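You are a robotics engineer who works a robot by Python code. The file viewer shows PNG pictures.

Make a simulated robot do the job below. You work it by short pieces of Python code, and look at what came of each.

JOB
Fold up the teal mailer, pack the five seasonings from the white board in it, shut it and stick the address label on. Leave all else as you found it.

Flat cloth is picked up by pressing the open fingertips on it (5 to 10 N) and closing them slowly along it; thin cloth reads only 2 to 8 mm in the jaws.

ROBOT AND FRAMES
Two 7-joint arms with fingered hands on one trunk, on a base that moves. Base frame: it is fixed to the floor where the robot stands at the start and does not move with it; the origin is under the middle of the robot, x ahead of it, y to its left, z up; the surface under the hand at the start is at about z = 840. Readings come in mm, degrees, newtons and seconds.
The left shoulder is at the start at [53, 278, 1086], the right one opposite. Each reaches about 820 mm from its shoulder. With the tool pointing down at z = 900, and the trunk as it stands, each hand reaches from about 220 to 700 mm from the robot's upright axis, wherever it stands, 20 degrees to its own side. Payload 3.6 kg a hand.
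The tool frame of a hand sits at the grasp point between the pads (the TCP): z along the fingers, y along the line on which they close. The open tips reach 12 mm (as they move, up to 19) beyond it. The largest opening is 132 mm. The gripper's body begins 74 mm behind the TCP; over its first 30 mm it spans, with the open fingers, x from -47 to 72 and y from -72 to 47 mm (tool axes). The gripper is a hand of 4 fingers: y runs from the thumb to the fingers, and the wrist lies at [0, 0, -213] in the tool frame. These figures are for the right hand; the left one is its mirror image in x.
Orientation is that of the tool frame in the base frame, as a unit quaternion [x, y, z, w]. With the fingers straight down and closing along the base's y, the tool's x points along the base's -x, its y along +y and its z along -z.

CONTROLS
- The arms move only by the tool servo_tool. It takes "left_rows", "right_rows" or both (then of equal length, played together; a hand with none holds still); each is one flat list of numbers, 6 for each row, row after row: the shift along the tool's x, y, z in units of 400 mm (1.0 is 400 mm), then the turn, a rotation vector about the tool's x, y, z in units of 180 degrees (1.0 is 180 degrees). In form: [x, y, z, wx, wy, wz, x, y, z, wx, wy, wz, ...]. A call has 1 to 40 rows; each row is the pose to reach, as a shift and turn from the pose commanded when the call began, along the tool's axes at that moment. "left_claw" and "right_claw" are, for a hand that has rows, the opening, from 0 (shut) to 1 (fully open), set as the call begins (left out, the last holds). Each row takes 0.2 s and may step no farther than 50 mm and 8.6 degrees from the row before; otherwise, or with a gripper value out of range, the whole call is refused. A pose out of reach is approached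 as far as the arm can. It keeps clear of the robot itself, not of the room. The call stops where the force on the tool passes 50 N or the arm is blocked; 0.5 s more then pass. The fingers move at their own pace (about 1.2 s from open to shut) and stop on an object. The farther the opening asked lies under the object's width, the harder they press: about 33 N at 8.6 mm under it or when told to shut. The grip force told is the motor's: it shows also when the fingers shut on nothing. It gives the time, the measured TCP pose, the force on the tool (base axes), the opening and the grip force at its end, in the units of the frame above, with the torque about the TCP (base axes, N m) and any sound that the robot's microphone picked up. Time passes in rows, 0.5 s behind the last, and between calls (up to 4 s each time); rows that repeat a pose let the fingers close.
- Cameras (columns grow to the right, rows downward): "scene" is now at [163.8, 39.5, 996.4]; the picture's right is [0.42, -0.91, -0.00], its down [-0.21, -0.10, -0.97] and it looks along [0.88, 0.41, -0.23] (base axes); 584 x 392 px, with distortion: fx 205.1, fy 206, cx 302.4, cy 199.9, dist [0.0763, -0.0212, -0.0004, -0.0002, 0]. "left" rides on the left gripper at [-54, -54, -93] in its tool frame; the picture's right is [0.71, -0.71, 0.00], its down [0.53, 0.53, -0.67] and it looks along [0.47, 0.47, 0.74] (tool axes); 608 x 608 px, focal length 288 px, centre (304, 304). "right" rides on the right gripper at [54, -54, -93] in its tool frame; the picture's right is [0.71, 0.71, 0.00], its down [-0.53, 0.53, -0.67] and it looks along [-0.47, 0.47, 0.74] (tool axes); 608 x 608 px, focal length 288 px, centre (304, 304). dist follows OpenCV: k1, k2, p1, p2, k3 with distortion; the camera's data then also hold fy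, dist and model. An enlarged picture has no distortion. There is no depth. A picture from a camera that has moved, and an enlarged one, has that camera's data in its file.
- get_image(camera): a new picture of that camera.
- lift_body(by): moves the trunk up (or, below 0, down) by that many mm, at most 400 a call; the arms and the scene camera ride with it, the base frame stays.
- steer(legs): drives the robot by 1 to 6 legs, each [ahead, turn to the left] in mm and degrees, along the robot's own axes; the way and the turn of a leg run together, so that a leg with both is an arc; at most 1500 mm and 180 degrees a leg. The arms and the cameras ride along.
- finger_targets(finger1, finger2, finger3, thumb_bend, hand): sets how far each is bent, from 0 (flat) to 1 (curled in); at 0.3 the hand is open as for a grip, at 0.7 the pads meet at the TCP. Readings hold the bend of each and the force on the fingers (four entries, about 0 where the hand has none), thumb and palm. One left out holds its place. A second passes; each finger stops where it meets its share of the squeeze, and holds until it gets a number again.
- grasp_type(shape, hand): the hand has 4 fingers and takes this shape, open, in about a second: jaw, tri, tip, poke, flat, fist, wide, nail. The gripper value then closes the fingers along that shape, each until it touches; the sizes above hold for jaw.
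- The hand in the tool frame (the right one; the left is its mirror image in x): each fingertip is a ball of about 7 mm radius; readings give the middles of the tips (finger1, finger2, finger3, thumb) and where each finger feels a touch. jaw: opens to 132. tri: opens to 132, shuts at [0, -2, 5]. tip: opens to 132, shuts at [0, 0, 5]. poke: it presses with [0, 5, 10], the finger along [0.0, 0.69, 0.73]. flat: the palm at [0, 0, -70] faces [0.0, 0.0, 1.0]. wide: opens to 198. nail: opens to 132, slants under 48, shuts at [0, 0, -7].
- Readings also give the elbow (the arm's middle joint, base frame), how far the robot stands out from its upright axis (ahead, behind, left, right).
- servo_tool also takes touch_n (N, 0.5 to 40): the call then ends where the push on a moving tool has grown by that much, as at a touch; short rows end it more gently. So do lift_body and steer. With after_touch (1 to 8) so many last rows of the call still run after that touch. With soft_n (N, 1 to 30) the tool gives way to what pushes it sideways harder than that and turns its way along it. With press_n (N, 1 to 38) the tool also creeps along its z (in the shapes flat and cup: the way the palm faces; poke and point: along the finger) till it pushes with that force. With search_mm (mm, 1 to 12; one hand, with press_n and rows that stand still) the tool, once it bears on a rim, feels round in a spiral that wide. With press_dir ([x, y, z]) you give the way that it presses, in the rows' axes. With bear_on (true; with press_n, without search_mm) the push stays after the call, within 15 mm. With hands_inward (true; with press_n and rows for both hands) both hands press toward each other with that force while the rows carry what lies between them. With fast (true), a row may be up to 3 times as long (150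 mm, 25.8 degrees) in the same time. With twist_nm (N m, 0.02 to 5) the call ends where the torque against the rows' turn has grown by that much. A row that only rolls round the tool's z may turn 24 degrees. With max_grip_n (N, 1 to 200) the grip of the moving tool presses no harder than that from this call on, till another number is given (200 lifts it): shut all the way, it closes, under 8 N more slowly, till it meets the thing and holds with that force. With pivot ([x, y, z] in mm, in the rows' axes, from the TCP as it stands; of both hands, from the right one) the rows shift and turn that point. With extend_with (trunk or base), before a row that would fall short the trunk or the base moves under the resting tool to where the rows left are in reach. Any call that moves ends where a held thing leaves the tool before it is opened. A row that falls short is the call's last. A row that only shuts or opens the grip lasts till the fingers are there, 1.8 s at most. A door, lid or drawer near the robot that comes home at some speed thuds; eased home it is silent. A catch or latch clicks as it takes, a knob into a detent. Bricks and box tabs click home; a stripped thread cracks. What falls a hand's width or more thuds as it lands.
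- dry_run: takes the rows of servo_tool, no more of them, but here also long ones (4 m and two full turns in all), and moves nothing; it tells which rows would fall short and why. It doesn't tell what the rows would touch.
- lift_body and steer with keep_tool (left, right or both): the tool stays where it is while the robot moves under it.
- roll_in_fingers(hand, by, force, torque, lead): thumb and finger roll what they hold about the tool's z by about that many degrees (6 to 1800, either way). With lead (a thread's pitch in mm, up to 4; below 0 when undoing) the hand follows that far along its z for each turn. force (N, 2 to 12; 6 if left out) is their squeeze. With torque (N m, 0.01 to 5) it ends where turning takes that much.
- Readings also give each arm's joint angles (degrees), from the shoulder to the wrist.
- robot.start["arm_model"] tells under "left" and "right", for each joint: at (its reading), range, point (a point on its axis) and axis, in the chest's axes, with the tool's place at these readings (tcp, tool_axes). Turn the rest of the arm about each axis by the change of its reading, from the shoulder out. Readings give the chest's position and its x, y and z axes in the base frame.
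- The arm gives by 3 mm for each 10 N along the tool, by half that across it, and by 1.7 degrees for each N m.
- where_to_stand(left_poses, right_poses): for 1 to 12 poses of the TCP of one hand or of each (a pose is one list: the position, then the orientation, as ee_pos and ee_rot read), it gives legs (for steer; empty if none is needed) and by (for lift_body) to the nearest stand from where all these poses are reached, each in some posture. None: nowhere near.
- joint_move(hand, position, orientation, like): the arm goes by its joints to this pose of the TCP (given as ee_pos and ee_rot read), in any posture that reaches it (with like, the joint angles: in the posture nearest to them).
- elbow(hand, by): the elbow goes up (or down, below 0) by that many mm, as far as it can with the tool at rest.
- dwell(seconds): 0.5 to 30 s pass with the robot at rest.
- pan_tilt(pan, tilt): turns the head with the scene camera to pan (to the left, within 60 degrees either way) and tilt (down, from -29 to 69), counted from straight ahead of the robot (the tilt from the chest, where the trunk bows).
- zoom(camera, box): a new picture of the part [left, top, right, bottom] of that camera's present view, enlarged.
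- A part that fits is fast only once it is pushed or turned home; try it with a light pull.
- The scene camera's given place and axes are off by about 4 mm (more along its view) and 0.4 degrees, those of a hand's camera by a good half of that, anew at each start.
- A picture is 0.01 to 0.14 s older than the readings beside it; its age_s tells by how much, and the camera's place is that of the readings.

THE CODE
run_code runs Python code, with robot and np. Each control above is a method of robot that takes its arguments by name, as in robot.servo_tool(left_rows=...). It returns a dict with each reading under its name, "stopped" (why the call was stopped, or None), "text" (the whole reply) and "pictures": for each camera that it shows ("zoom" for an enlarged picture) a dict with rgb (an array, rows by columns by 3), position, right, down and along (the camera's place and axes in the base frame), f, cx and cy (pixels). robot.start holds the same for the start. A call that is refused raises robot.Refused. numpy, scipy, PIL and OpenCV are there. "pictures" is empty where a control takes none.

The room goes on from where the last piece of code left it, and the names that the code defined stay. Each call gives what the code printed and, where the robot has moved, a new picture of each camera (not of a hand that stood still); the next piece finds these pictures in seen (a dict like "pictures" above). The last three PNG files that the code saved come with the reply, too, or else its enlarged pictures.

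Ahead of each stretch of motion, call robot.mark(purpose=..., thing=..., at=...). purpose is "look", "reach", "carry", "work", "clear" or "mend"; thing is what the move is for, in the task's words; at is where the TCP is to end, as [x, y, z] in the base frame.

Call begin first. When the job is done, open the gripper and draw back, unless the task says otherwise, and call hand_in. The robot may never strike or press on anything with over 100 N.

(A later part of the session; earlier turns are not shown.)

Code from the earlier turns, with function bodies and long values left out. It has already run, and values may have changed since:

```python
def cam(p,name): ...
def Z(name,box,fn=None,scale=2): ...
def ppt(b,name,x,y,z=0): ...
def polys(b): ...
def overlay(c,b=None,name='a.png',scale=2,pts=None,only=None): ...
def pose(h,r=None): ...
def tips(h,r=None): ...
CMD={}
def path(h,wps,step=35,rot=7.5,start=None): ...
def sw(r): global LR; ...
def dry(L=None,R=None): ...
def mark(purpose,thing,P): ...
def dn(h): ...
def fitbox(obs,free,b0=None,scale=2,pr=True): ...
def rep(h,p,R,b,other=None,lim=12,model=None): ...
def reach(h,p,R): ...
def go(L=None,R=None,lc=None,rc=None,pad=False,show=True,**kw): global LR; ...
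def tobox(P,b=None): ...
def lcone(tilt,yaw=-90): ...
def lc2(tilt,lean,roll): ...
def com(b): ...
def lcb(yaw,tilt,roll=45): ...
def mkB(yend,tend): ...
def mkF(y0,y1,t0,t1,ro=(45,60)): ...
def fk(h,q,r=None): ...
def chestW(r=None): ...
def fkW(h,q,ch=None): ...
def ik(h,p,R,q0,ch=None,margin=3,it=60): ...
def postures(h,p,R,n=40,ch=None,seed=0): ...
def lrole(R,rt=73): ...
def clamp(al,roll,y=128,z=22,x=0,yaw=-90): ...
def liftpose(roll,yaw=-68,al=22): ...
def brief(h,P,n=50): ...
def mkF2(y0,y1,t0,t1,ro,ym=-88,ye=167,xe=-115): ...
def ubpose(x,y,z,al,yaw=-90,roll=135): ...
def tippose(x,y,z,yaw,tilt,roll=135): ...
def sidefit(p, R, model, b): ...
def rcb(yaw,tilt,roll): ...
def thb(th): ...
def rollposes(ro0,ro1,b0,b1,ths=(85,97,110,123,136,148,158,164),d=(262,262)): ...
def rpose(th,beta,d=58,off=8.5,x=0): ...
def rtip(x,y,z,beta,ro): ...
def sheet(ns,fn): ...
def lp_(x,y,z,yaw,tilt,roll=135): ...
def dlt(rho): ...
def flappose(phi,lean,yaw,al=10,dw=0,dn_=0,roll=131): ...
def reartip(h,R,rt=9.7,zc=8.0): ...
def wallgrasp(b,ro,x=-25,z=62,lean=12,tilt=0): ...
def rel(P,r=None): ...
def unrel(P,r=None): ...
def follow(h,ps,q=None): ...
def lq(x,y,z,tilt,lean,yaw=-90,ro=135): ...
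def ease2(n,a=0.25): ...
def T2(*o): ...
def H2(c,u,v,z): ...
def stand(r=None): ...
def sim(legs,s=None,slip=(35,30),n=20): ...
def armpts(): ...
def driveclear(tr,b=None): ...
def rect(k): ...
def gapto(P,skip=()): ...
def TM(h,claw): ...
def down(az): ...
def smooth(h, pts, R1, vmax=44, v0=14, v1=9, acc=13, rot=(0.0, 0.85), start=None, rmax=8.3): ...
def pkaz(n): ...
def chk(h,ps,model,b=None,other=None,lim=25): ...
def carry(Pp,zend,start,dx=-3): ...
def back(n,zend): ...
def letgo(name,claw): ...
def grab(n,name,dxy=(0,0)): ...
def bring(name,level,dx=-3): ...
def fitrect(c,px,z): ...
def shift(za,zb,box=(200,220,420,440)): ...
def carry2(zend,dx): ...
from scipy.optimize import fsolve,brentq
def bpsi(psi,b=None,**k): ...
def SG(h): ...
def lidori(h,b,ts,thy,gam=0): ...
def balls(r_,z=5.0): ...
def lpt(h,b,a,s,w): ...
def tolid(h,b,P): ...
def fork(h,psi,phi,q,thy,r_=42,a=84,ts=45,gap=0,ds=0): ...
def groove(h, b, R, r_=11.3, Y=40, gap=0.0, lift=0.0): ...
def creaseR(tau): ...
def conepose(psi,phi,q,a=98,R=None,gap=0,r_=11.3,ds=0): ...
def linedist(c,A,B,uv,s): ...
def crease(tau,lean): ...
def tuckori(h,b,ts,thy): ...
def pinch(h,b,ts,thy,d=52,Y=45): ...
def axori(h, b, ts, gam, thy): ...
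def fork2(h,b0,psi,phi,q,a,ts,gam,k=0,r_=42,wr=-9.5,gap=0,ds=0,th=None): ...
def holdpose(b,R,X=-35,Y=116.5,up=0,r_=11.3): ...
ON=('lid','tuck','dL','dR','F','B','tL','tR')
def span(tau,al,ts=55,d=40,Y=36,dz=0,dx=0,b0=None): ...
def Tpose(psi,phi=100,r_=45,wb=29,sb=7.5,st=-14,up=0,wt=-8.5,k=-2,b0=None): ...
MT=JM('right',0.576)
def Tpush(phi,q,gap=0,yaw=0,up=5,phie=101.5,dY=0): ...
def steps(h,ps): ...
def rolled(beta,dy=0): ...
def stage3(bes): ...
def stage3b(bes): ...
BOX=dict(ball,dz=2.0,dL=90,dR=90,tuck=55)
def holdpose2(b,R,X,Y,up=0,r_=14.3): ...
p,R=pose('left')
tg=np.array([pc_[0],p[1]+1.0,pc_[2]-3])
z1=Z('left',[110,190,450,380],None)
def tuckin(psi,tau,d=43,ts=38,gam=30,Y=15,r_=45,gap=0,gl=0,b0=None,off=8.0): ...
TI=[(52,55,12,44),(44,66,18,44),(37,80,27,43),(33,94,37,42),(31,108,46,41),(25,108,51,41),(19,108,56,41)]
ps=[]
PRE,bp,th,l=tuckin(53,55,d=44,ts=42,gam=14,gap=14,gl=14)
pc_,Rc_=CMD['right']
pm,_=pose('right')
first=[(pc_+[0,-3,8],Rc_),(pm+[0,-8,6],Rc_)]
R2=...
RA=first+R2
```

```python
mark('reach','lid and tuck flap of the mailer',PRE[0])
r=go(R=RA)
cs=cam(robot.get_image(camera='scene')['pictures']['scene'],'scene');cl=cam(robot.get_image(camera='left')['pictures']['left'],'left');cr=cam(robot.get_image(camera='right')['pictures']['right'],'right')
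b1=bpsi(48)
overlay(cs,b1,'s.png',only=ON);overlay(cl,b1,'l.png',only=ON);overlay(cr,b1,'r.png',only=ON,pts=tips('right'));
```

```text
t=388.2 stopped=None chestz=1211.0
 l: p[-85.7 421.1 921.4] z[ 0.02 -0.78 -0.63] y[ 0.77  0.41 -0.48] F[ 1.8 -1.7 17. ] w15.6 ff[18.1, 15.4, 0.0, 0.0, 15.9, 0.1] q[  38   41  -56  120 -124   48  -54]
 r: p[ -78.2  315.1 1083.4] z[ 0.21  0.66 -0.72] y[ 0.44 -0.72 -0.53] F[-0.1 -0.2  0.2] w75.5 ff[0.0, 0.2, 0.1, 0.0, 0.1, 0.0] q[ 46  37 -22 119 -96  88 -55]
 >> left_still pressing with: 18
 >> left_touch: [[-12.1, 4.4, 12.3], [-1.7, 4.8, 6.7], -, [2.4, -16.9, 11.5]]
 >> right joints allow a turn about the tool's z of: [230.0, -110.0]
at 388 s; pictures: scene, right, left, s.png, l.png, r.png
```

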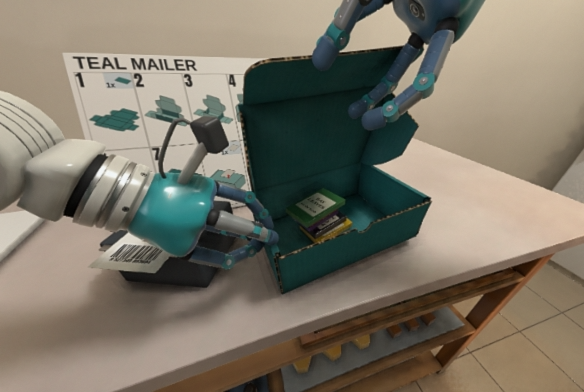

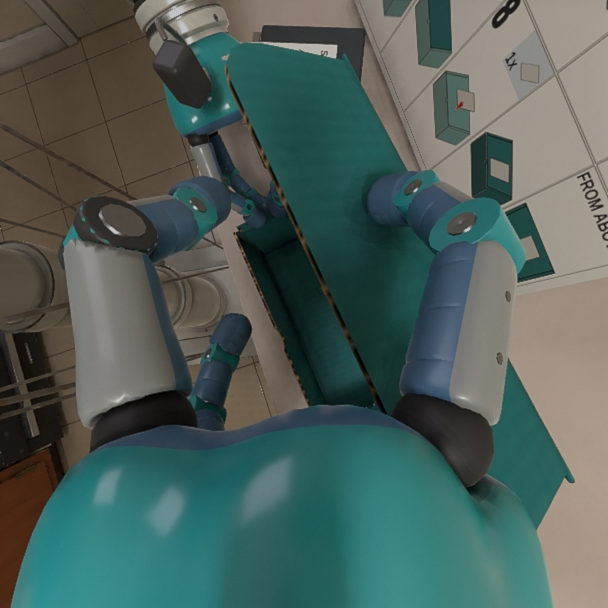

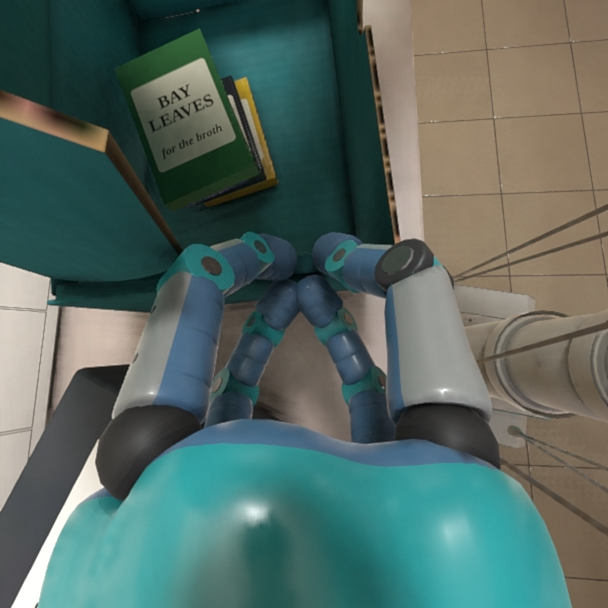

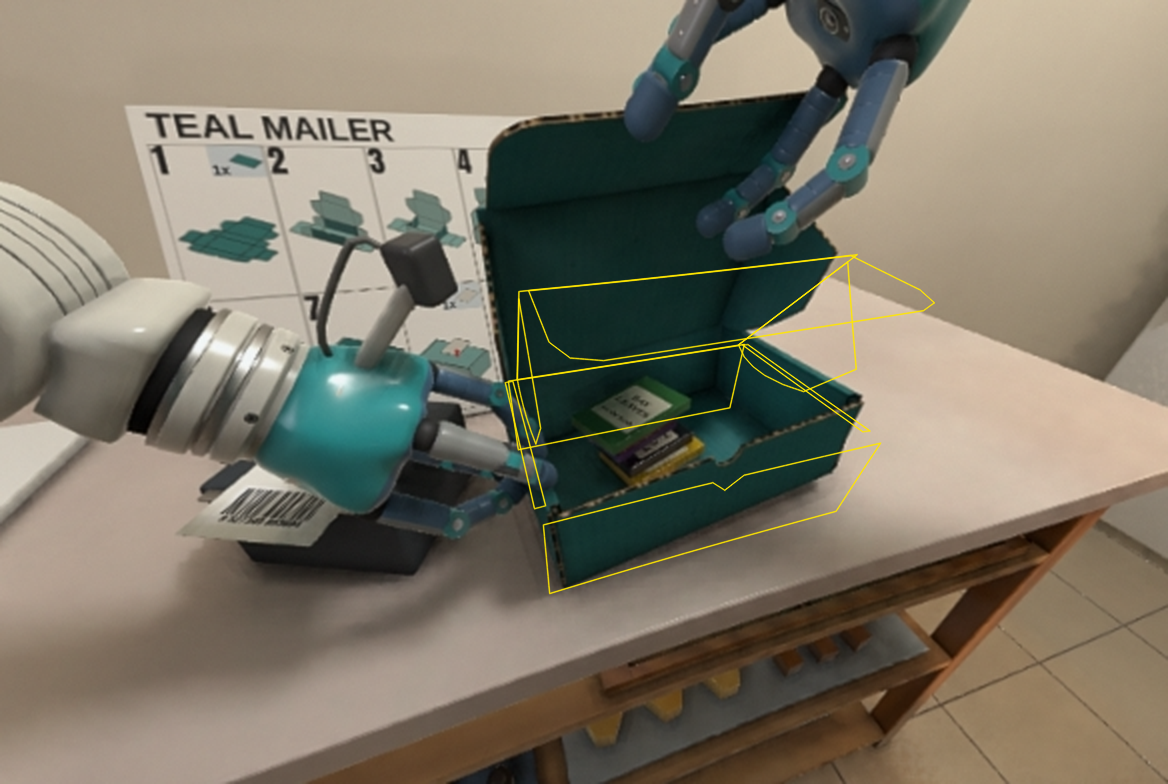

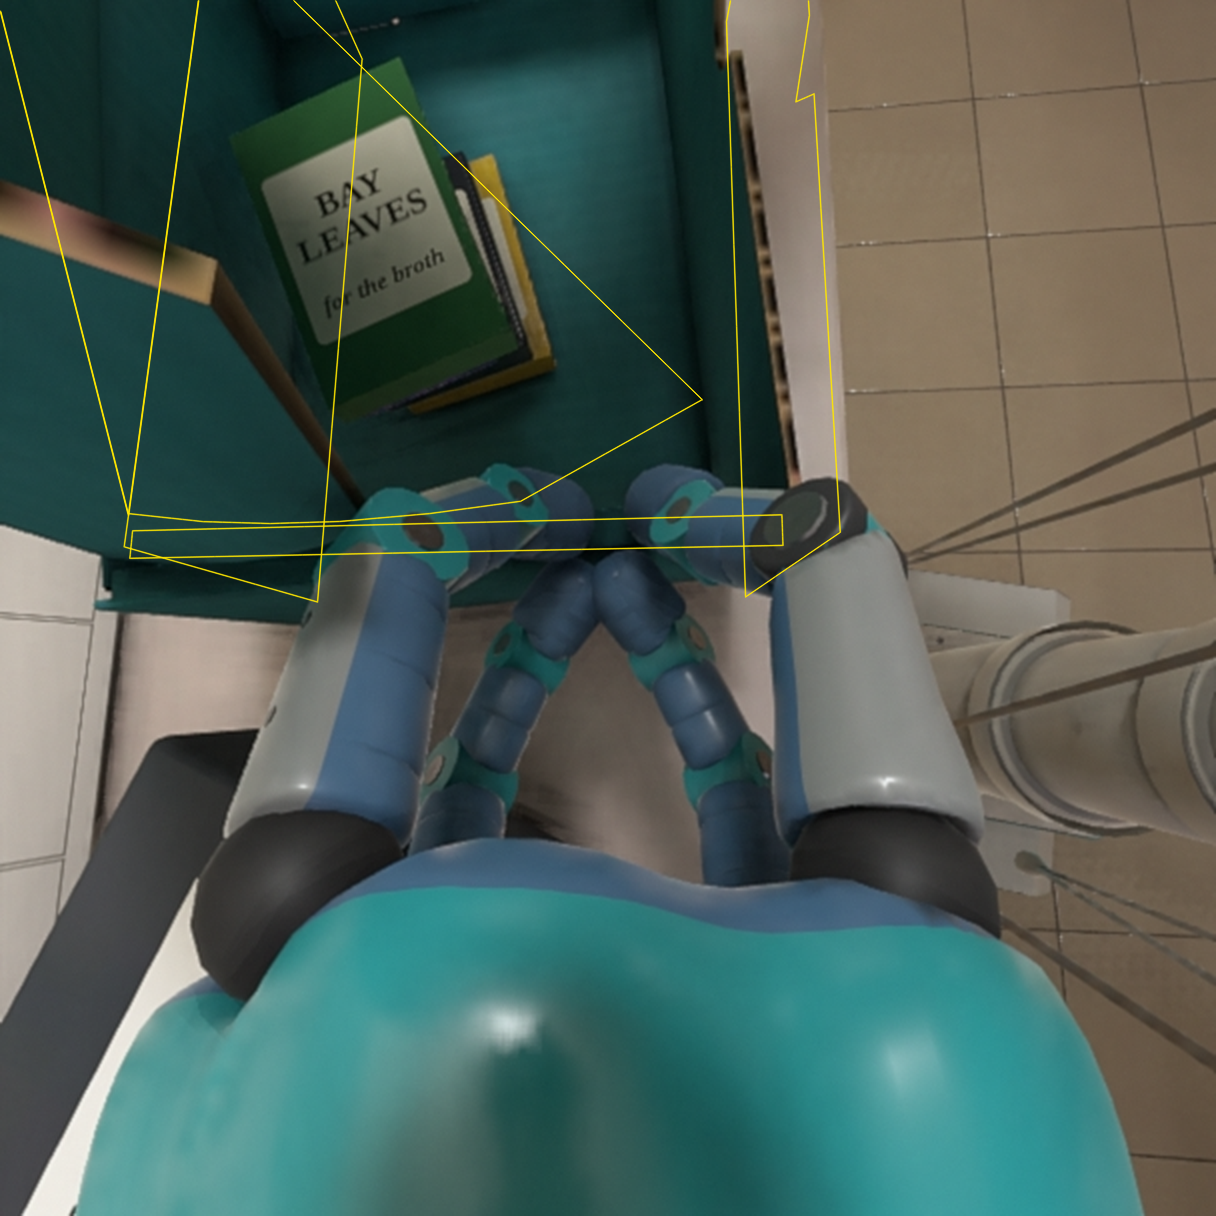

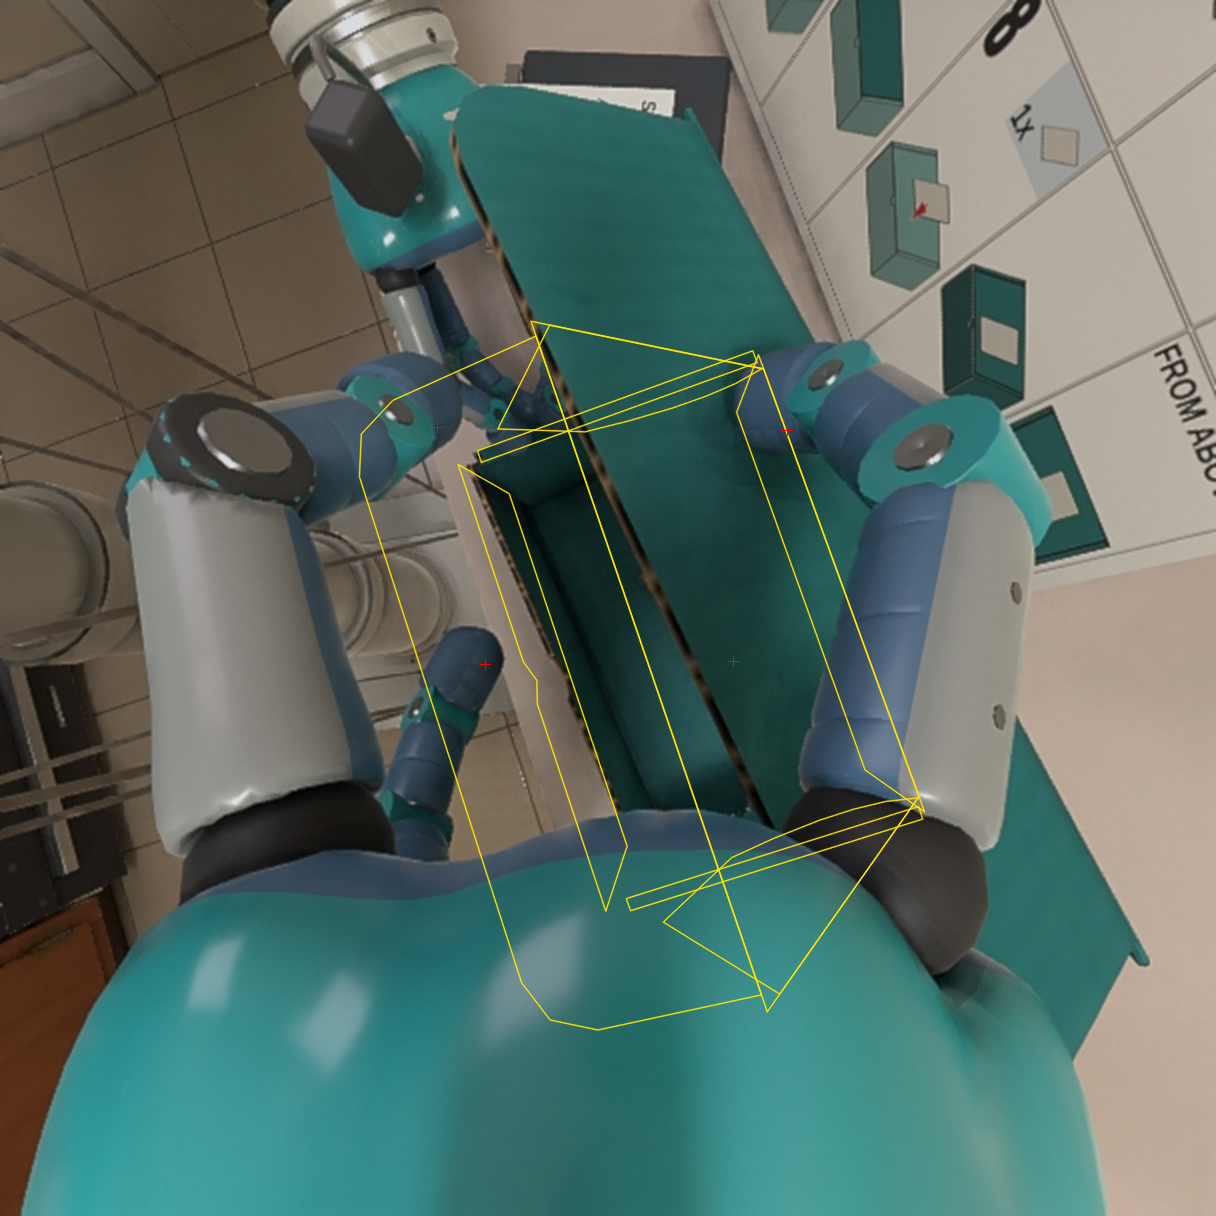

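```python
oS=[(cs,(567,587),('base',-77.5,120.8,-1.5)),(cs,(834,473),('base',-77.5,-120.8,-1.5)),(cs,(862,399),('F',-153,-116.5)),(cs,(562,517),('F',-153,116.5)),(cs,(724,463),('F',-142,0)),(cs,(478,212),('lid',300.7,109)),(cs,(836,250),('dR',270,-176.5)),(cs,(805,305),('dR',217,-176.5)),(cs,(530,120),('tuck',371.3,85))]
oL=[(cl,(215,280),('dL',270,176.5)),(cl,(105,575),('lid',153.5,109)),(cl,(738,52),('F',-153,11))]
oR=[(cr,(690,110),('lid',300.7,109)),(cr,(1146,962),('lid',300.7,-109)),(cr,(475,465),('F',-153,116.5)),(cr,(565,680),('F',-142,0)),(cr,(455,150),('tuck',371.3,85))]
bb=fitbox(oS+oL+oR,['X','Y','yaw','B','lid','tuck','dR','dL','F','dz','pitch','roll'],dict(BOX,lid=20,dR=50,yaw=3));print(180-bb['B']-bb['lid'],polys(bb)['base'].round(0))
overlay(cs,bb,'s.png',only=ON+('base',));overlay(cl,bb,'l.png',only=ON);
z2=Z('scene',[220,130,480,310],None);overlay(z2,None,'b.png',scale=2);
print(rep('right',*pose('right'),bb,model=MT,lim=15),tobox(tips('left'),bb).round(1))
```

```text
{'X': -41.6, 'Y': 293.7, 'yaw': 3.5, 'B': 89.2, 'lid': 18.3, 'tuck': 37.2, 'dR': 72.9, 'dL': 80.9, 'F': 88.5, 'dz': 11.0, 'pitch': -0.5, 'roll': -4.0} res [ -9.   7.  -3.   1.  -7.  -0. -14.  -3.  -6.  -2. -11.  -6.  -0.  -6.  -4.   0.  -9.  -7.   2.   0.  -0.  -8.   6.   1.  -3.   4.   5.   3.  -4.   3.   4.
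  -2.   7.   6.]
72.5 [[-110.  170.  860.]
 [-125.  408.  844.]
 [  27.  417.  845.]
 [  41.  180.  861.]]
tuck/f2p:-0.6 tuck/f1d:2.1 tuck/palm:5.4 tuck/f1m:8.5 [[-27.9 113.1  81.8]
 [-29.9 127.7  73.2]
 [-37.8 127.4  75.4]
 [-48.9 114.8  81.2]]
at 388 s; pictures: s.png, l.png, b.png
```

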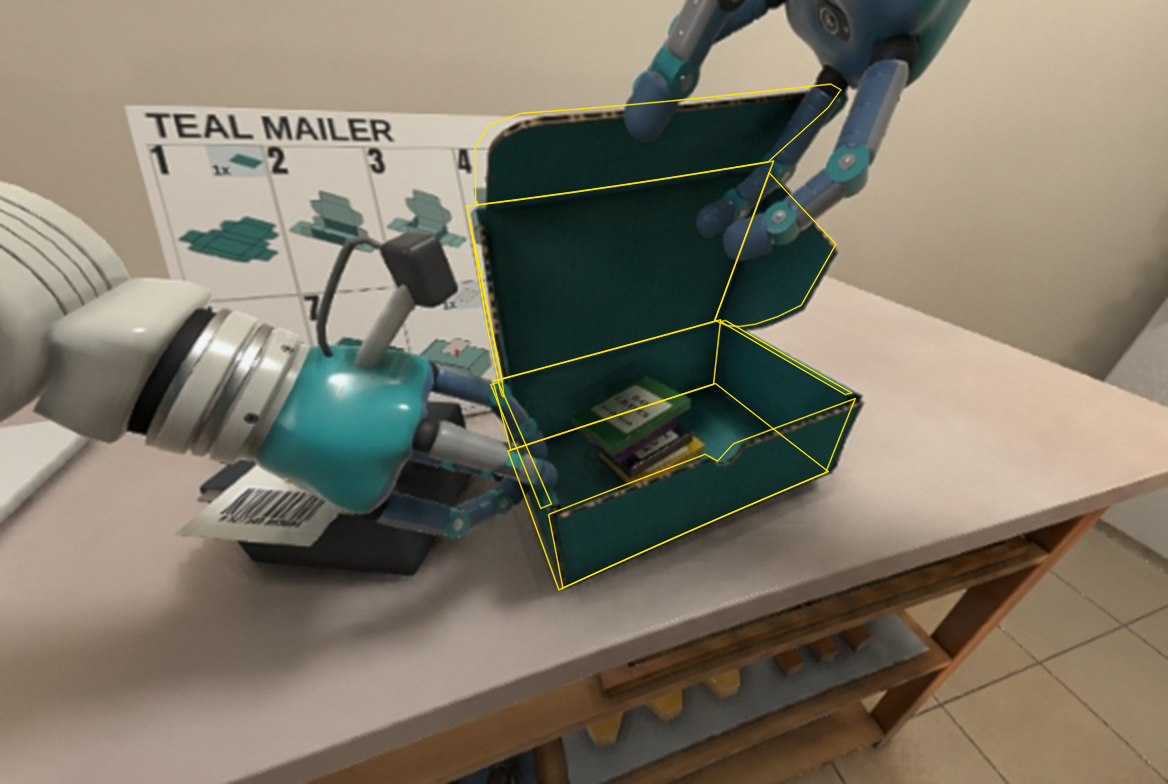

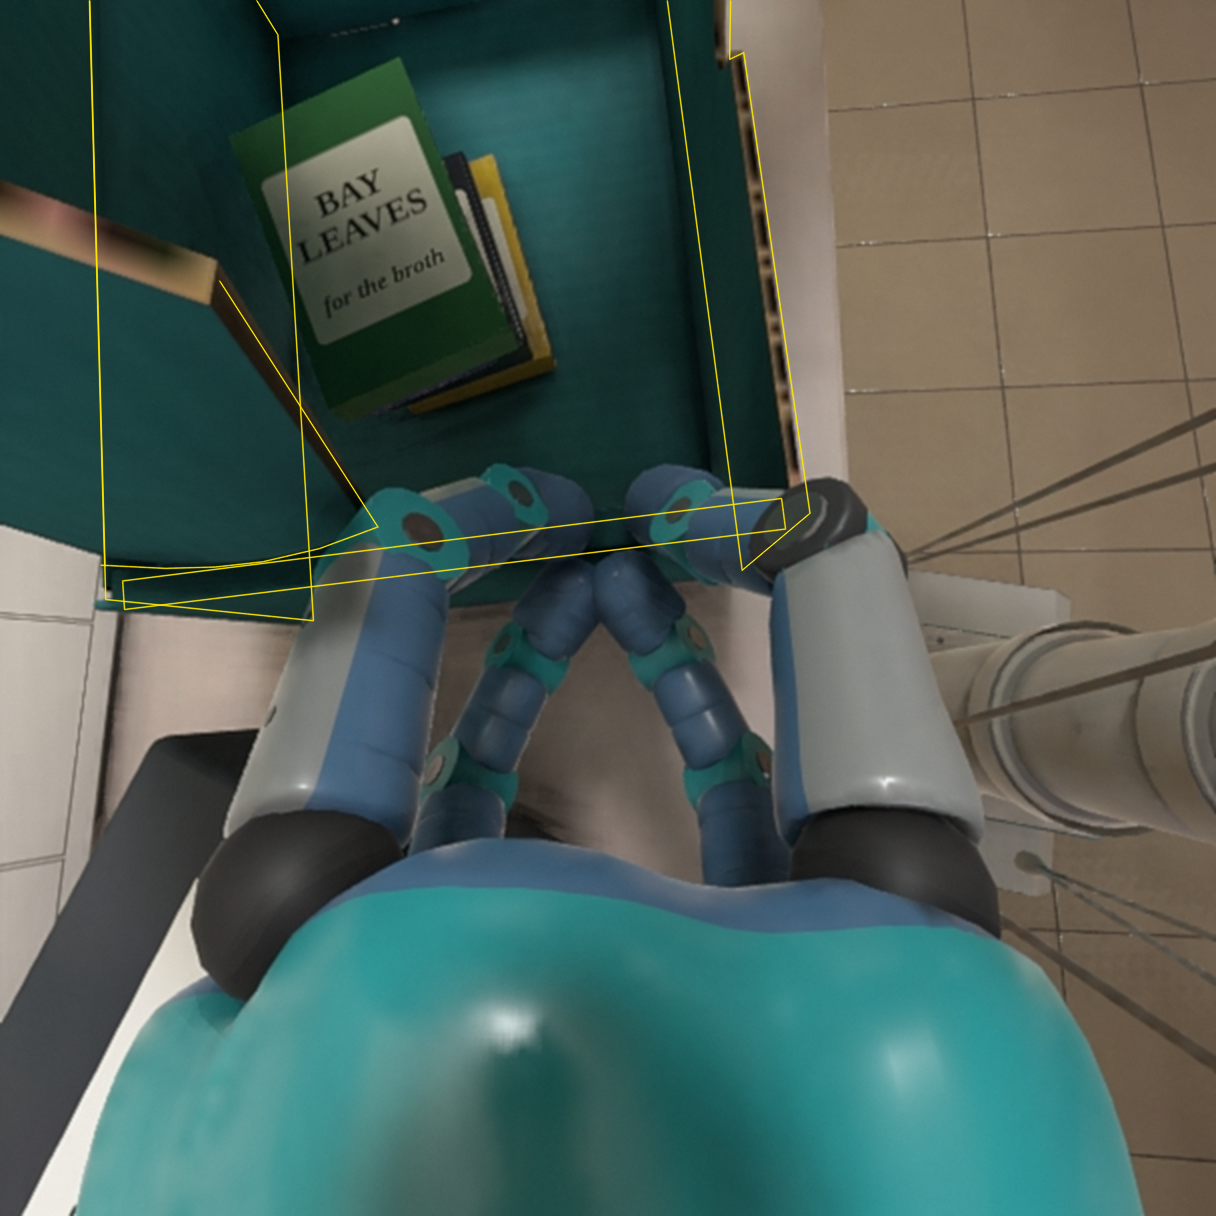

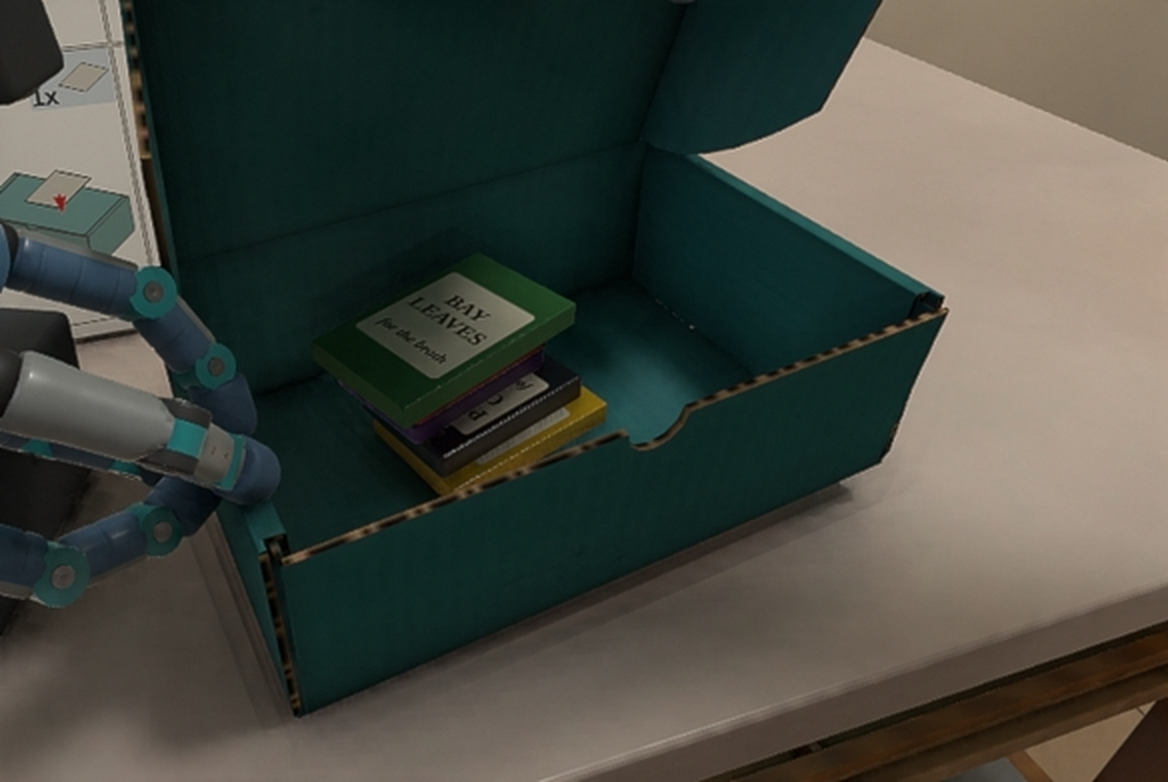

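```python
z2=Z('scene',[340,100,440,200],None);overlay(z2,None,'a.png',scale=2);
z1=Z('left',[0,180,200,380],None);overlay(z1,None,'b.png',scale=1.6);
z3=Z('scene',[220,20,450,170],None);overlay(z3,None,'c.png',scale=2);
r=robot.dwell(seconds=0.5);sw(r);print(r['left_fingertips'],r['left_wrist_torque'])
```

```text
t=388.7 stopped=None chestz=1211.0
 l: p[-85.7 421.1 921.3] z[ 0.03 -0.78 -0.63] y[ 0.77  0.41 -0.48] F[ 1.1 -2.1 17.3] w16.2 ff[18.3, 12.8, 0.0, 0.0, 14.7, 0.0] q[  38   41  -56  120 -124   48  -54]
 r: p[ -78.2  315.  1083.5] z[ 0.21  0.66 -0.72] y[ 0.44 -0.72 -0.54] F[-0.  -0.4 -0.7] w75.6 ff[0.0, 0.2, 0.0, 0.0, 0.1, 0.0] q[ 46  37 -22 119 -96  88 -55]
 >> left_mean force: [2.7, -1.4, 16.68]
 >> left_still pressing with: 18
 >> left_touch: [[-12.8, 3.8, 11.6], [-1.8, 5.1, 5.6], -, [2.5, -17.5, 10.7]]
 >> right_mean force: [-0.41, -0.15, -0.3]
[[-13.2, -0.2, 5.7], [1.0, 8.0, 1.0], [4.5, -0.1, 1.3], [0.9, -15.9, 5.5]] [-0.15, -0.06, 0.24]
at 389 s; pictures: scene, a.png, b.png, c.png
```

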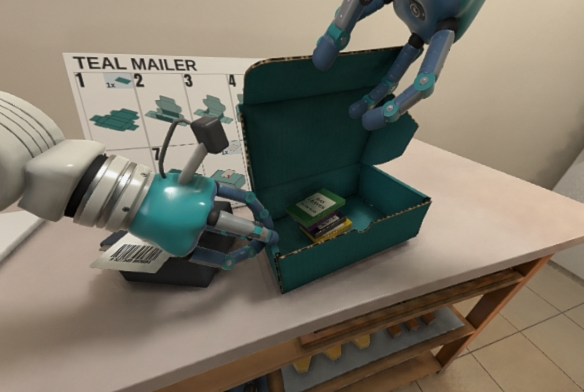

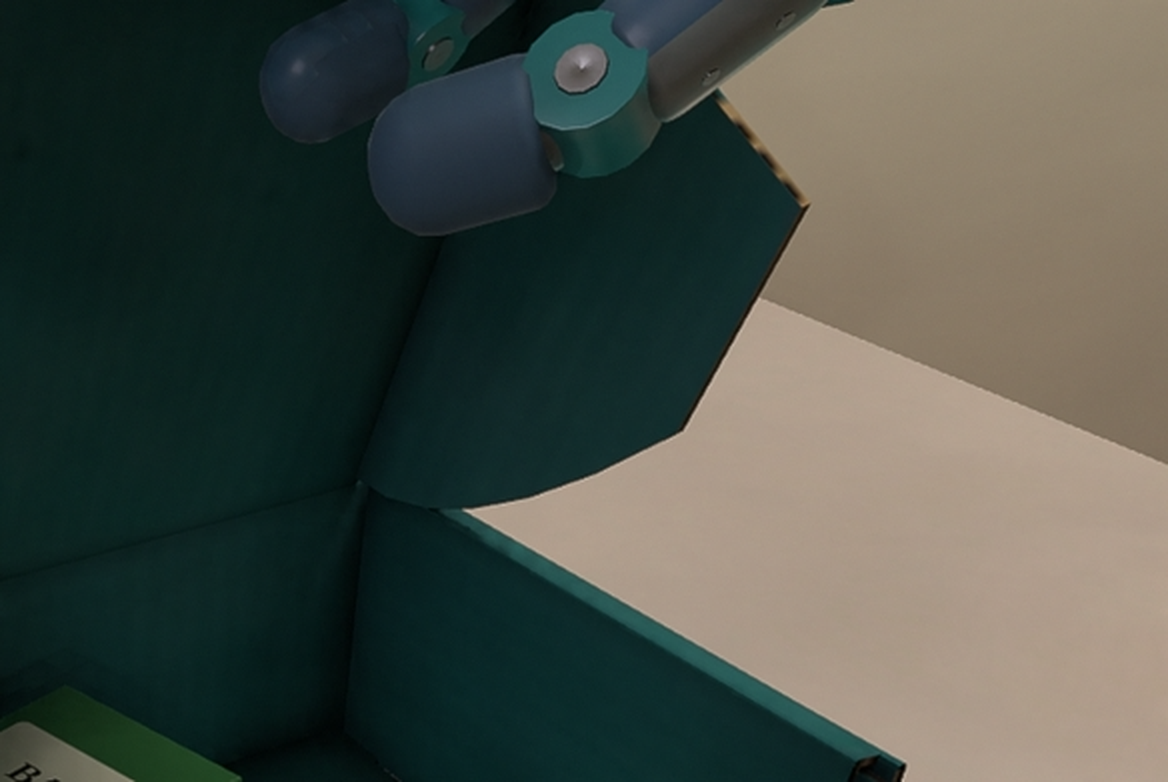

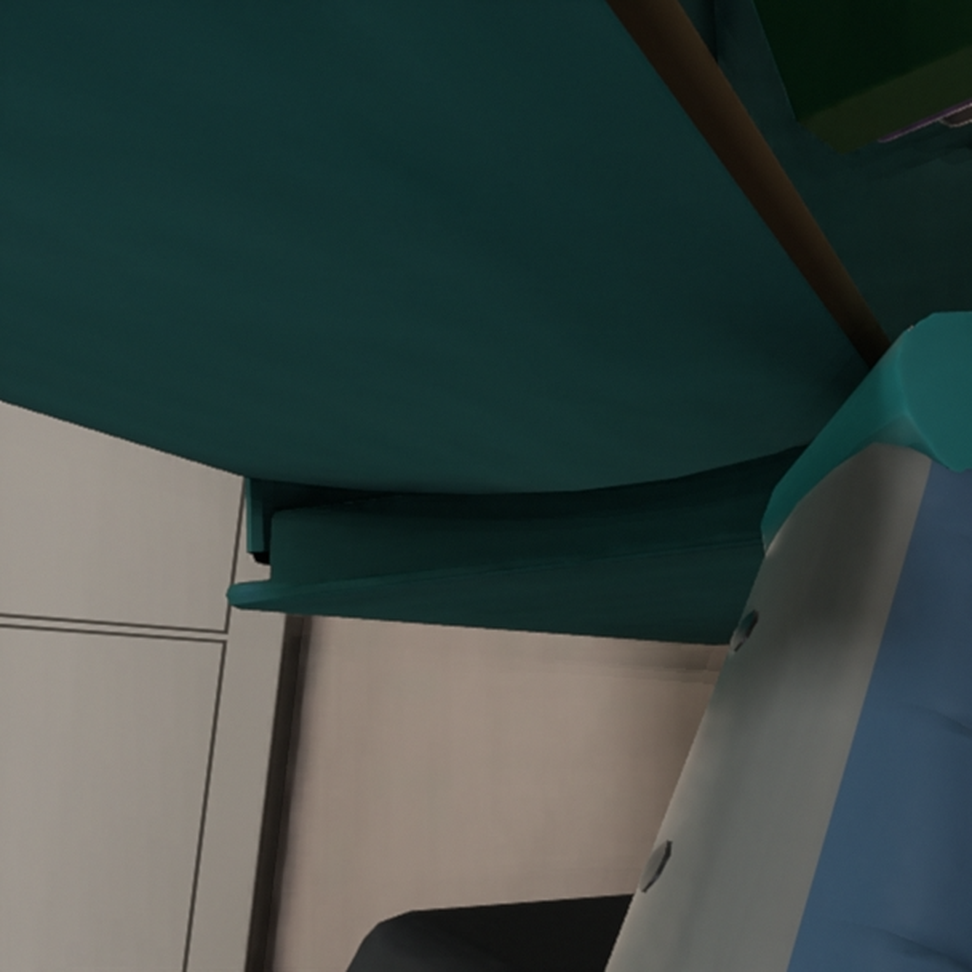

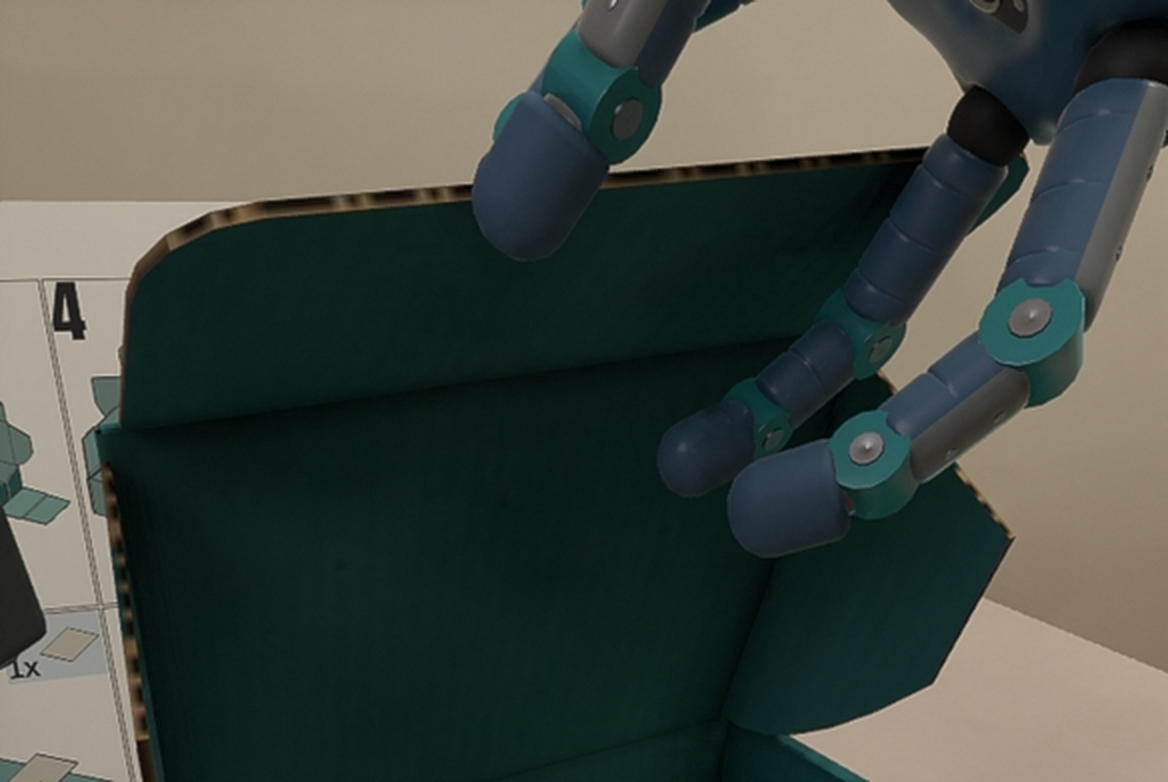

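```python
print('tips',tips('right').round(0));print('edge',ppt(bb,'tuck',371.3,0).round(0),'fold',ppt(bb,'tuck',300.7,0).round(0))
BF=dict(bb,roll=0,pitch=0,dz=2,Y=bb['Y']+0.3,tuck=54,dL=84,dR=82,F=85);BF=bpsi(66,BF)
print('rest edge',ppt(BF,'tuck',371.3,0).round(0),'fold',ppt(BF,'tuck',300.7,0).round(0))
p0,R0=CMD['right']
for d_ in([-10,0,2],[-24,-2,5],[-40,-5,9],[-56,-8,16],[-66,-10,30],[-68,-10,50],[-60,-10,70]):
    print(d_,'| now:',rep('right',p0+d_,R0,bb,model=MT,lim=10),'| rest:',rep('right',p0+d_,R0,BF,model=MT,lim=10),'| mid:',rep('right',p0+d_,R0,dict(bb,tuck=54,lid=bb['lid']+5),model=MT,lim=10))
```

```text
tips [[ -38.  327. 1100.]
 [ -58.  287. 1056.]
 [-116.  309. 1060.]
 [ -97.  350. 1103.]]
edge [ -70.  310. 1110.] fold [ -12.  311. 1070.]
rest edge [ -93.  291. 1070.] fold [ -24.  295. 1055.]
[-10, 0, 2] | now: tuck/f1d:-1.9 tuck/f1m:4.5 tuck/f2p:7.5 | rest: tuck/f2d:-7.3 tuck/f2m:-4.9 tuck/f2p:3.5 | mid: tuck/f2p:-9.0 tuck/f2m:-8.3 tuck/f2d:-0.3
[-24, -2, 5] | now: tuck/f1d:-7.3 tuck/f1m:-1.1 | rest: tuck/f2d:-7.3 tuck/f2m:-4.9 tuck/f2p:3.5 | mid: tuck/f2p:-8.9 tuck/f2m:-8.2 tuck/f2d:-0.0
[-40, -5, 9] | now: tuck/f1d:-0.8 tuck/f1m:7.9 | rest: tuck/f2d:-1.5 tuck/f2m:2.9 tuck/f2p:9.0 | mid: tuck/f2p:1.9 tuck/f2m:2.3 tuck/f2d:4.4
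[-56, -8, 16] | now:  | rest:  | mid: 
[-66, -10, 30] | now:  | rest:  | mid: 
[-68, -10, 50] | now:  | rest:  | mid: 
[-60, -10, 70] | now:  | rest:  | mid:
at 389 s; pictures: none, as the robot has not moved
```

```python
RA=[(p0+d_,R0) for d_ in([-9,0,3],[-22,-2,9],[-37,-5,14],[-51,-8,19],[-61,-10,28],[-64,-10,38])]
pl,Rl=CMD['left'];print(pl,pose('left')[0])
LA=[(pl+[0,y,z],Rl) for y,z in[(0,0),(0,0),(-1.5,0.5),(-3.2,1),(-4.8,2),(-6,3)]]
mark('mend','mailer, laid flat again',LA[-1][0])
r=go(L=LA,R=RA)
cs=cam(robot.get_image(camera='scene')['pictures']['scene'],'scene');cl=cam(robot.get_image(camera='left')['pictures']['left'],'left');cr=cam(robot.get_image(camera='right')['pictures']['right'],'right')
overlay(cs,BF,'s.png',only=ON+('base',));overlay(cl,BF,'l.png',only=ON,pts=tips('left'));overlay(cr,BF,'r.png',only=ON);
```

```text
[-90.02714479 425.68430835 913.75      ] [-85.69322986 421.07318884 921.3       ]
t=390.4 stopped=None chestz=1210.5
 l: p[-85.5 416.6 921.6] z[ 0.02 -0.77 -0.63] y[ 0.77  0.42 -0.48] F[ 2.4  0.4 12. ] w15.9 ff[14.3, 12.6, 10.5, 0.1, 13.9, 0.0] q[  38   40  -57  120 -125   48  -53]
 r: p[-139.4  306.4 1121.8] z[ 0.21  0.66 -0.72] y[ 0.44 -0.72 -0.53] F[ 0.  -0.4 -0.3] w75.6 ff[0.1, 0.0, 0.0, 0.0, 0.0, 0.0] q[ 45  41 -15 132 -89  92 -44]
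 >> left_touch: [[-11.8, 3.2, 12.1], [-2.1, 5.3, 6.1], [2.8, -0.2, 4.6], [3.4, -16.7, 10.4]]
 >> left joints allow a turn about the tool's z of: [180.0, -230.0]
 >> right joints allow a turn about the tool's z of: [210.0, -120.0]
at 390 s; pictures: scene, right, left, s.png, l.png, r.png
```

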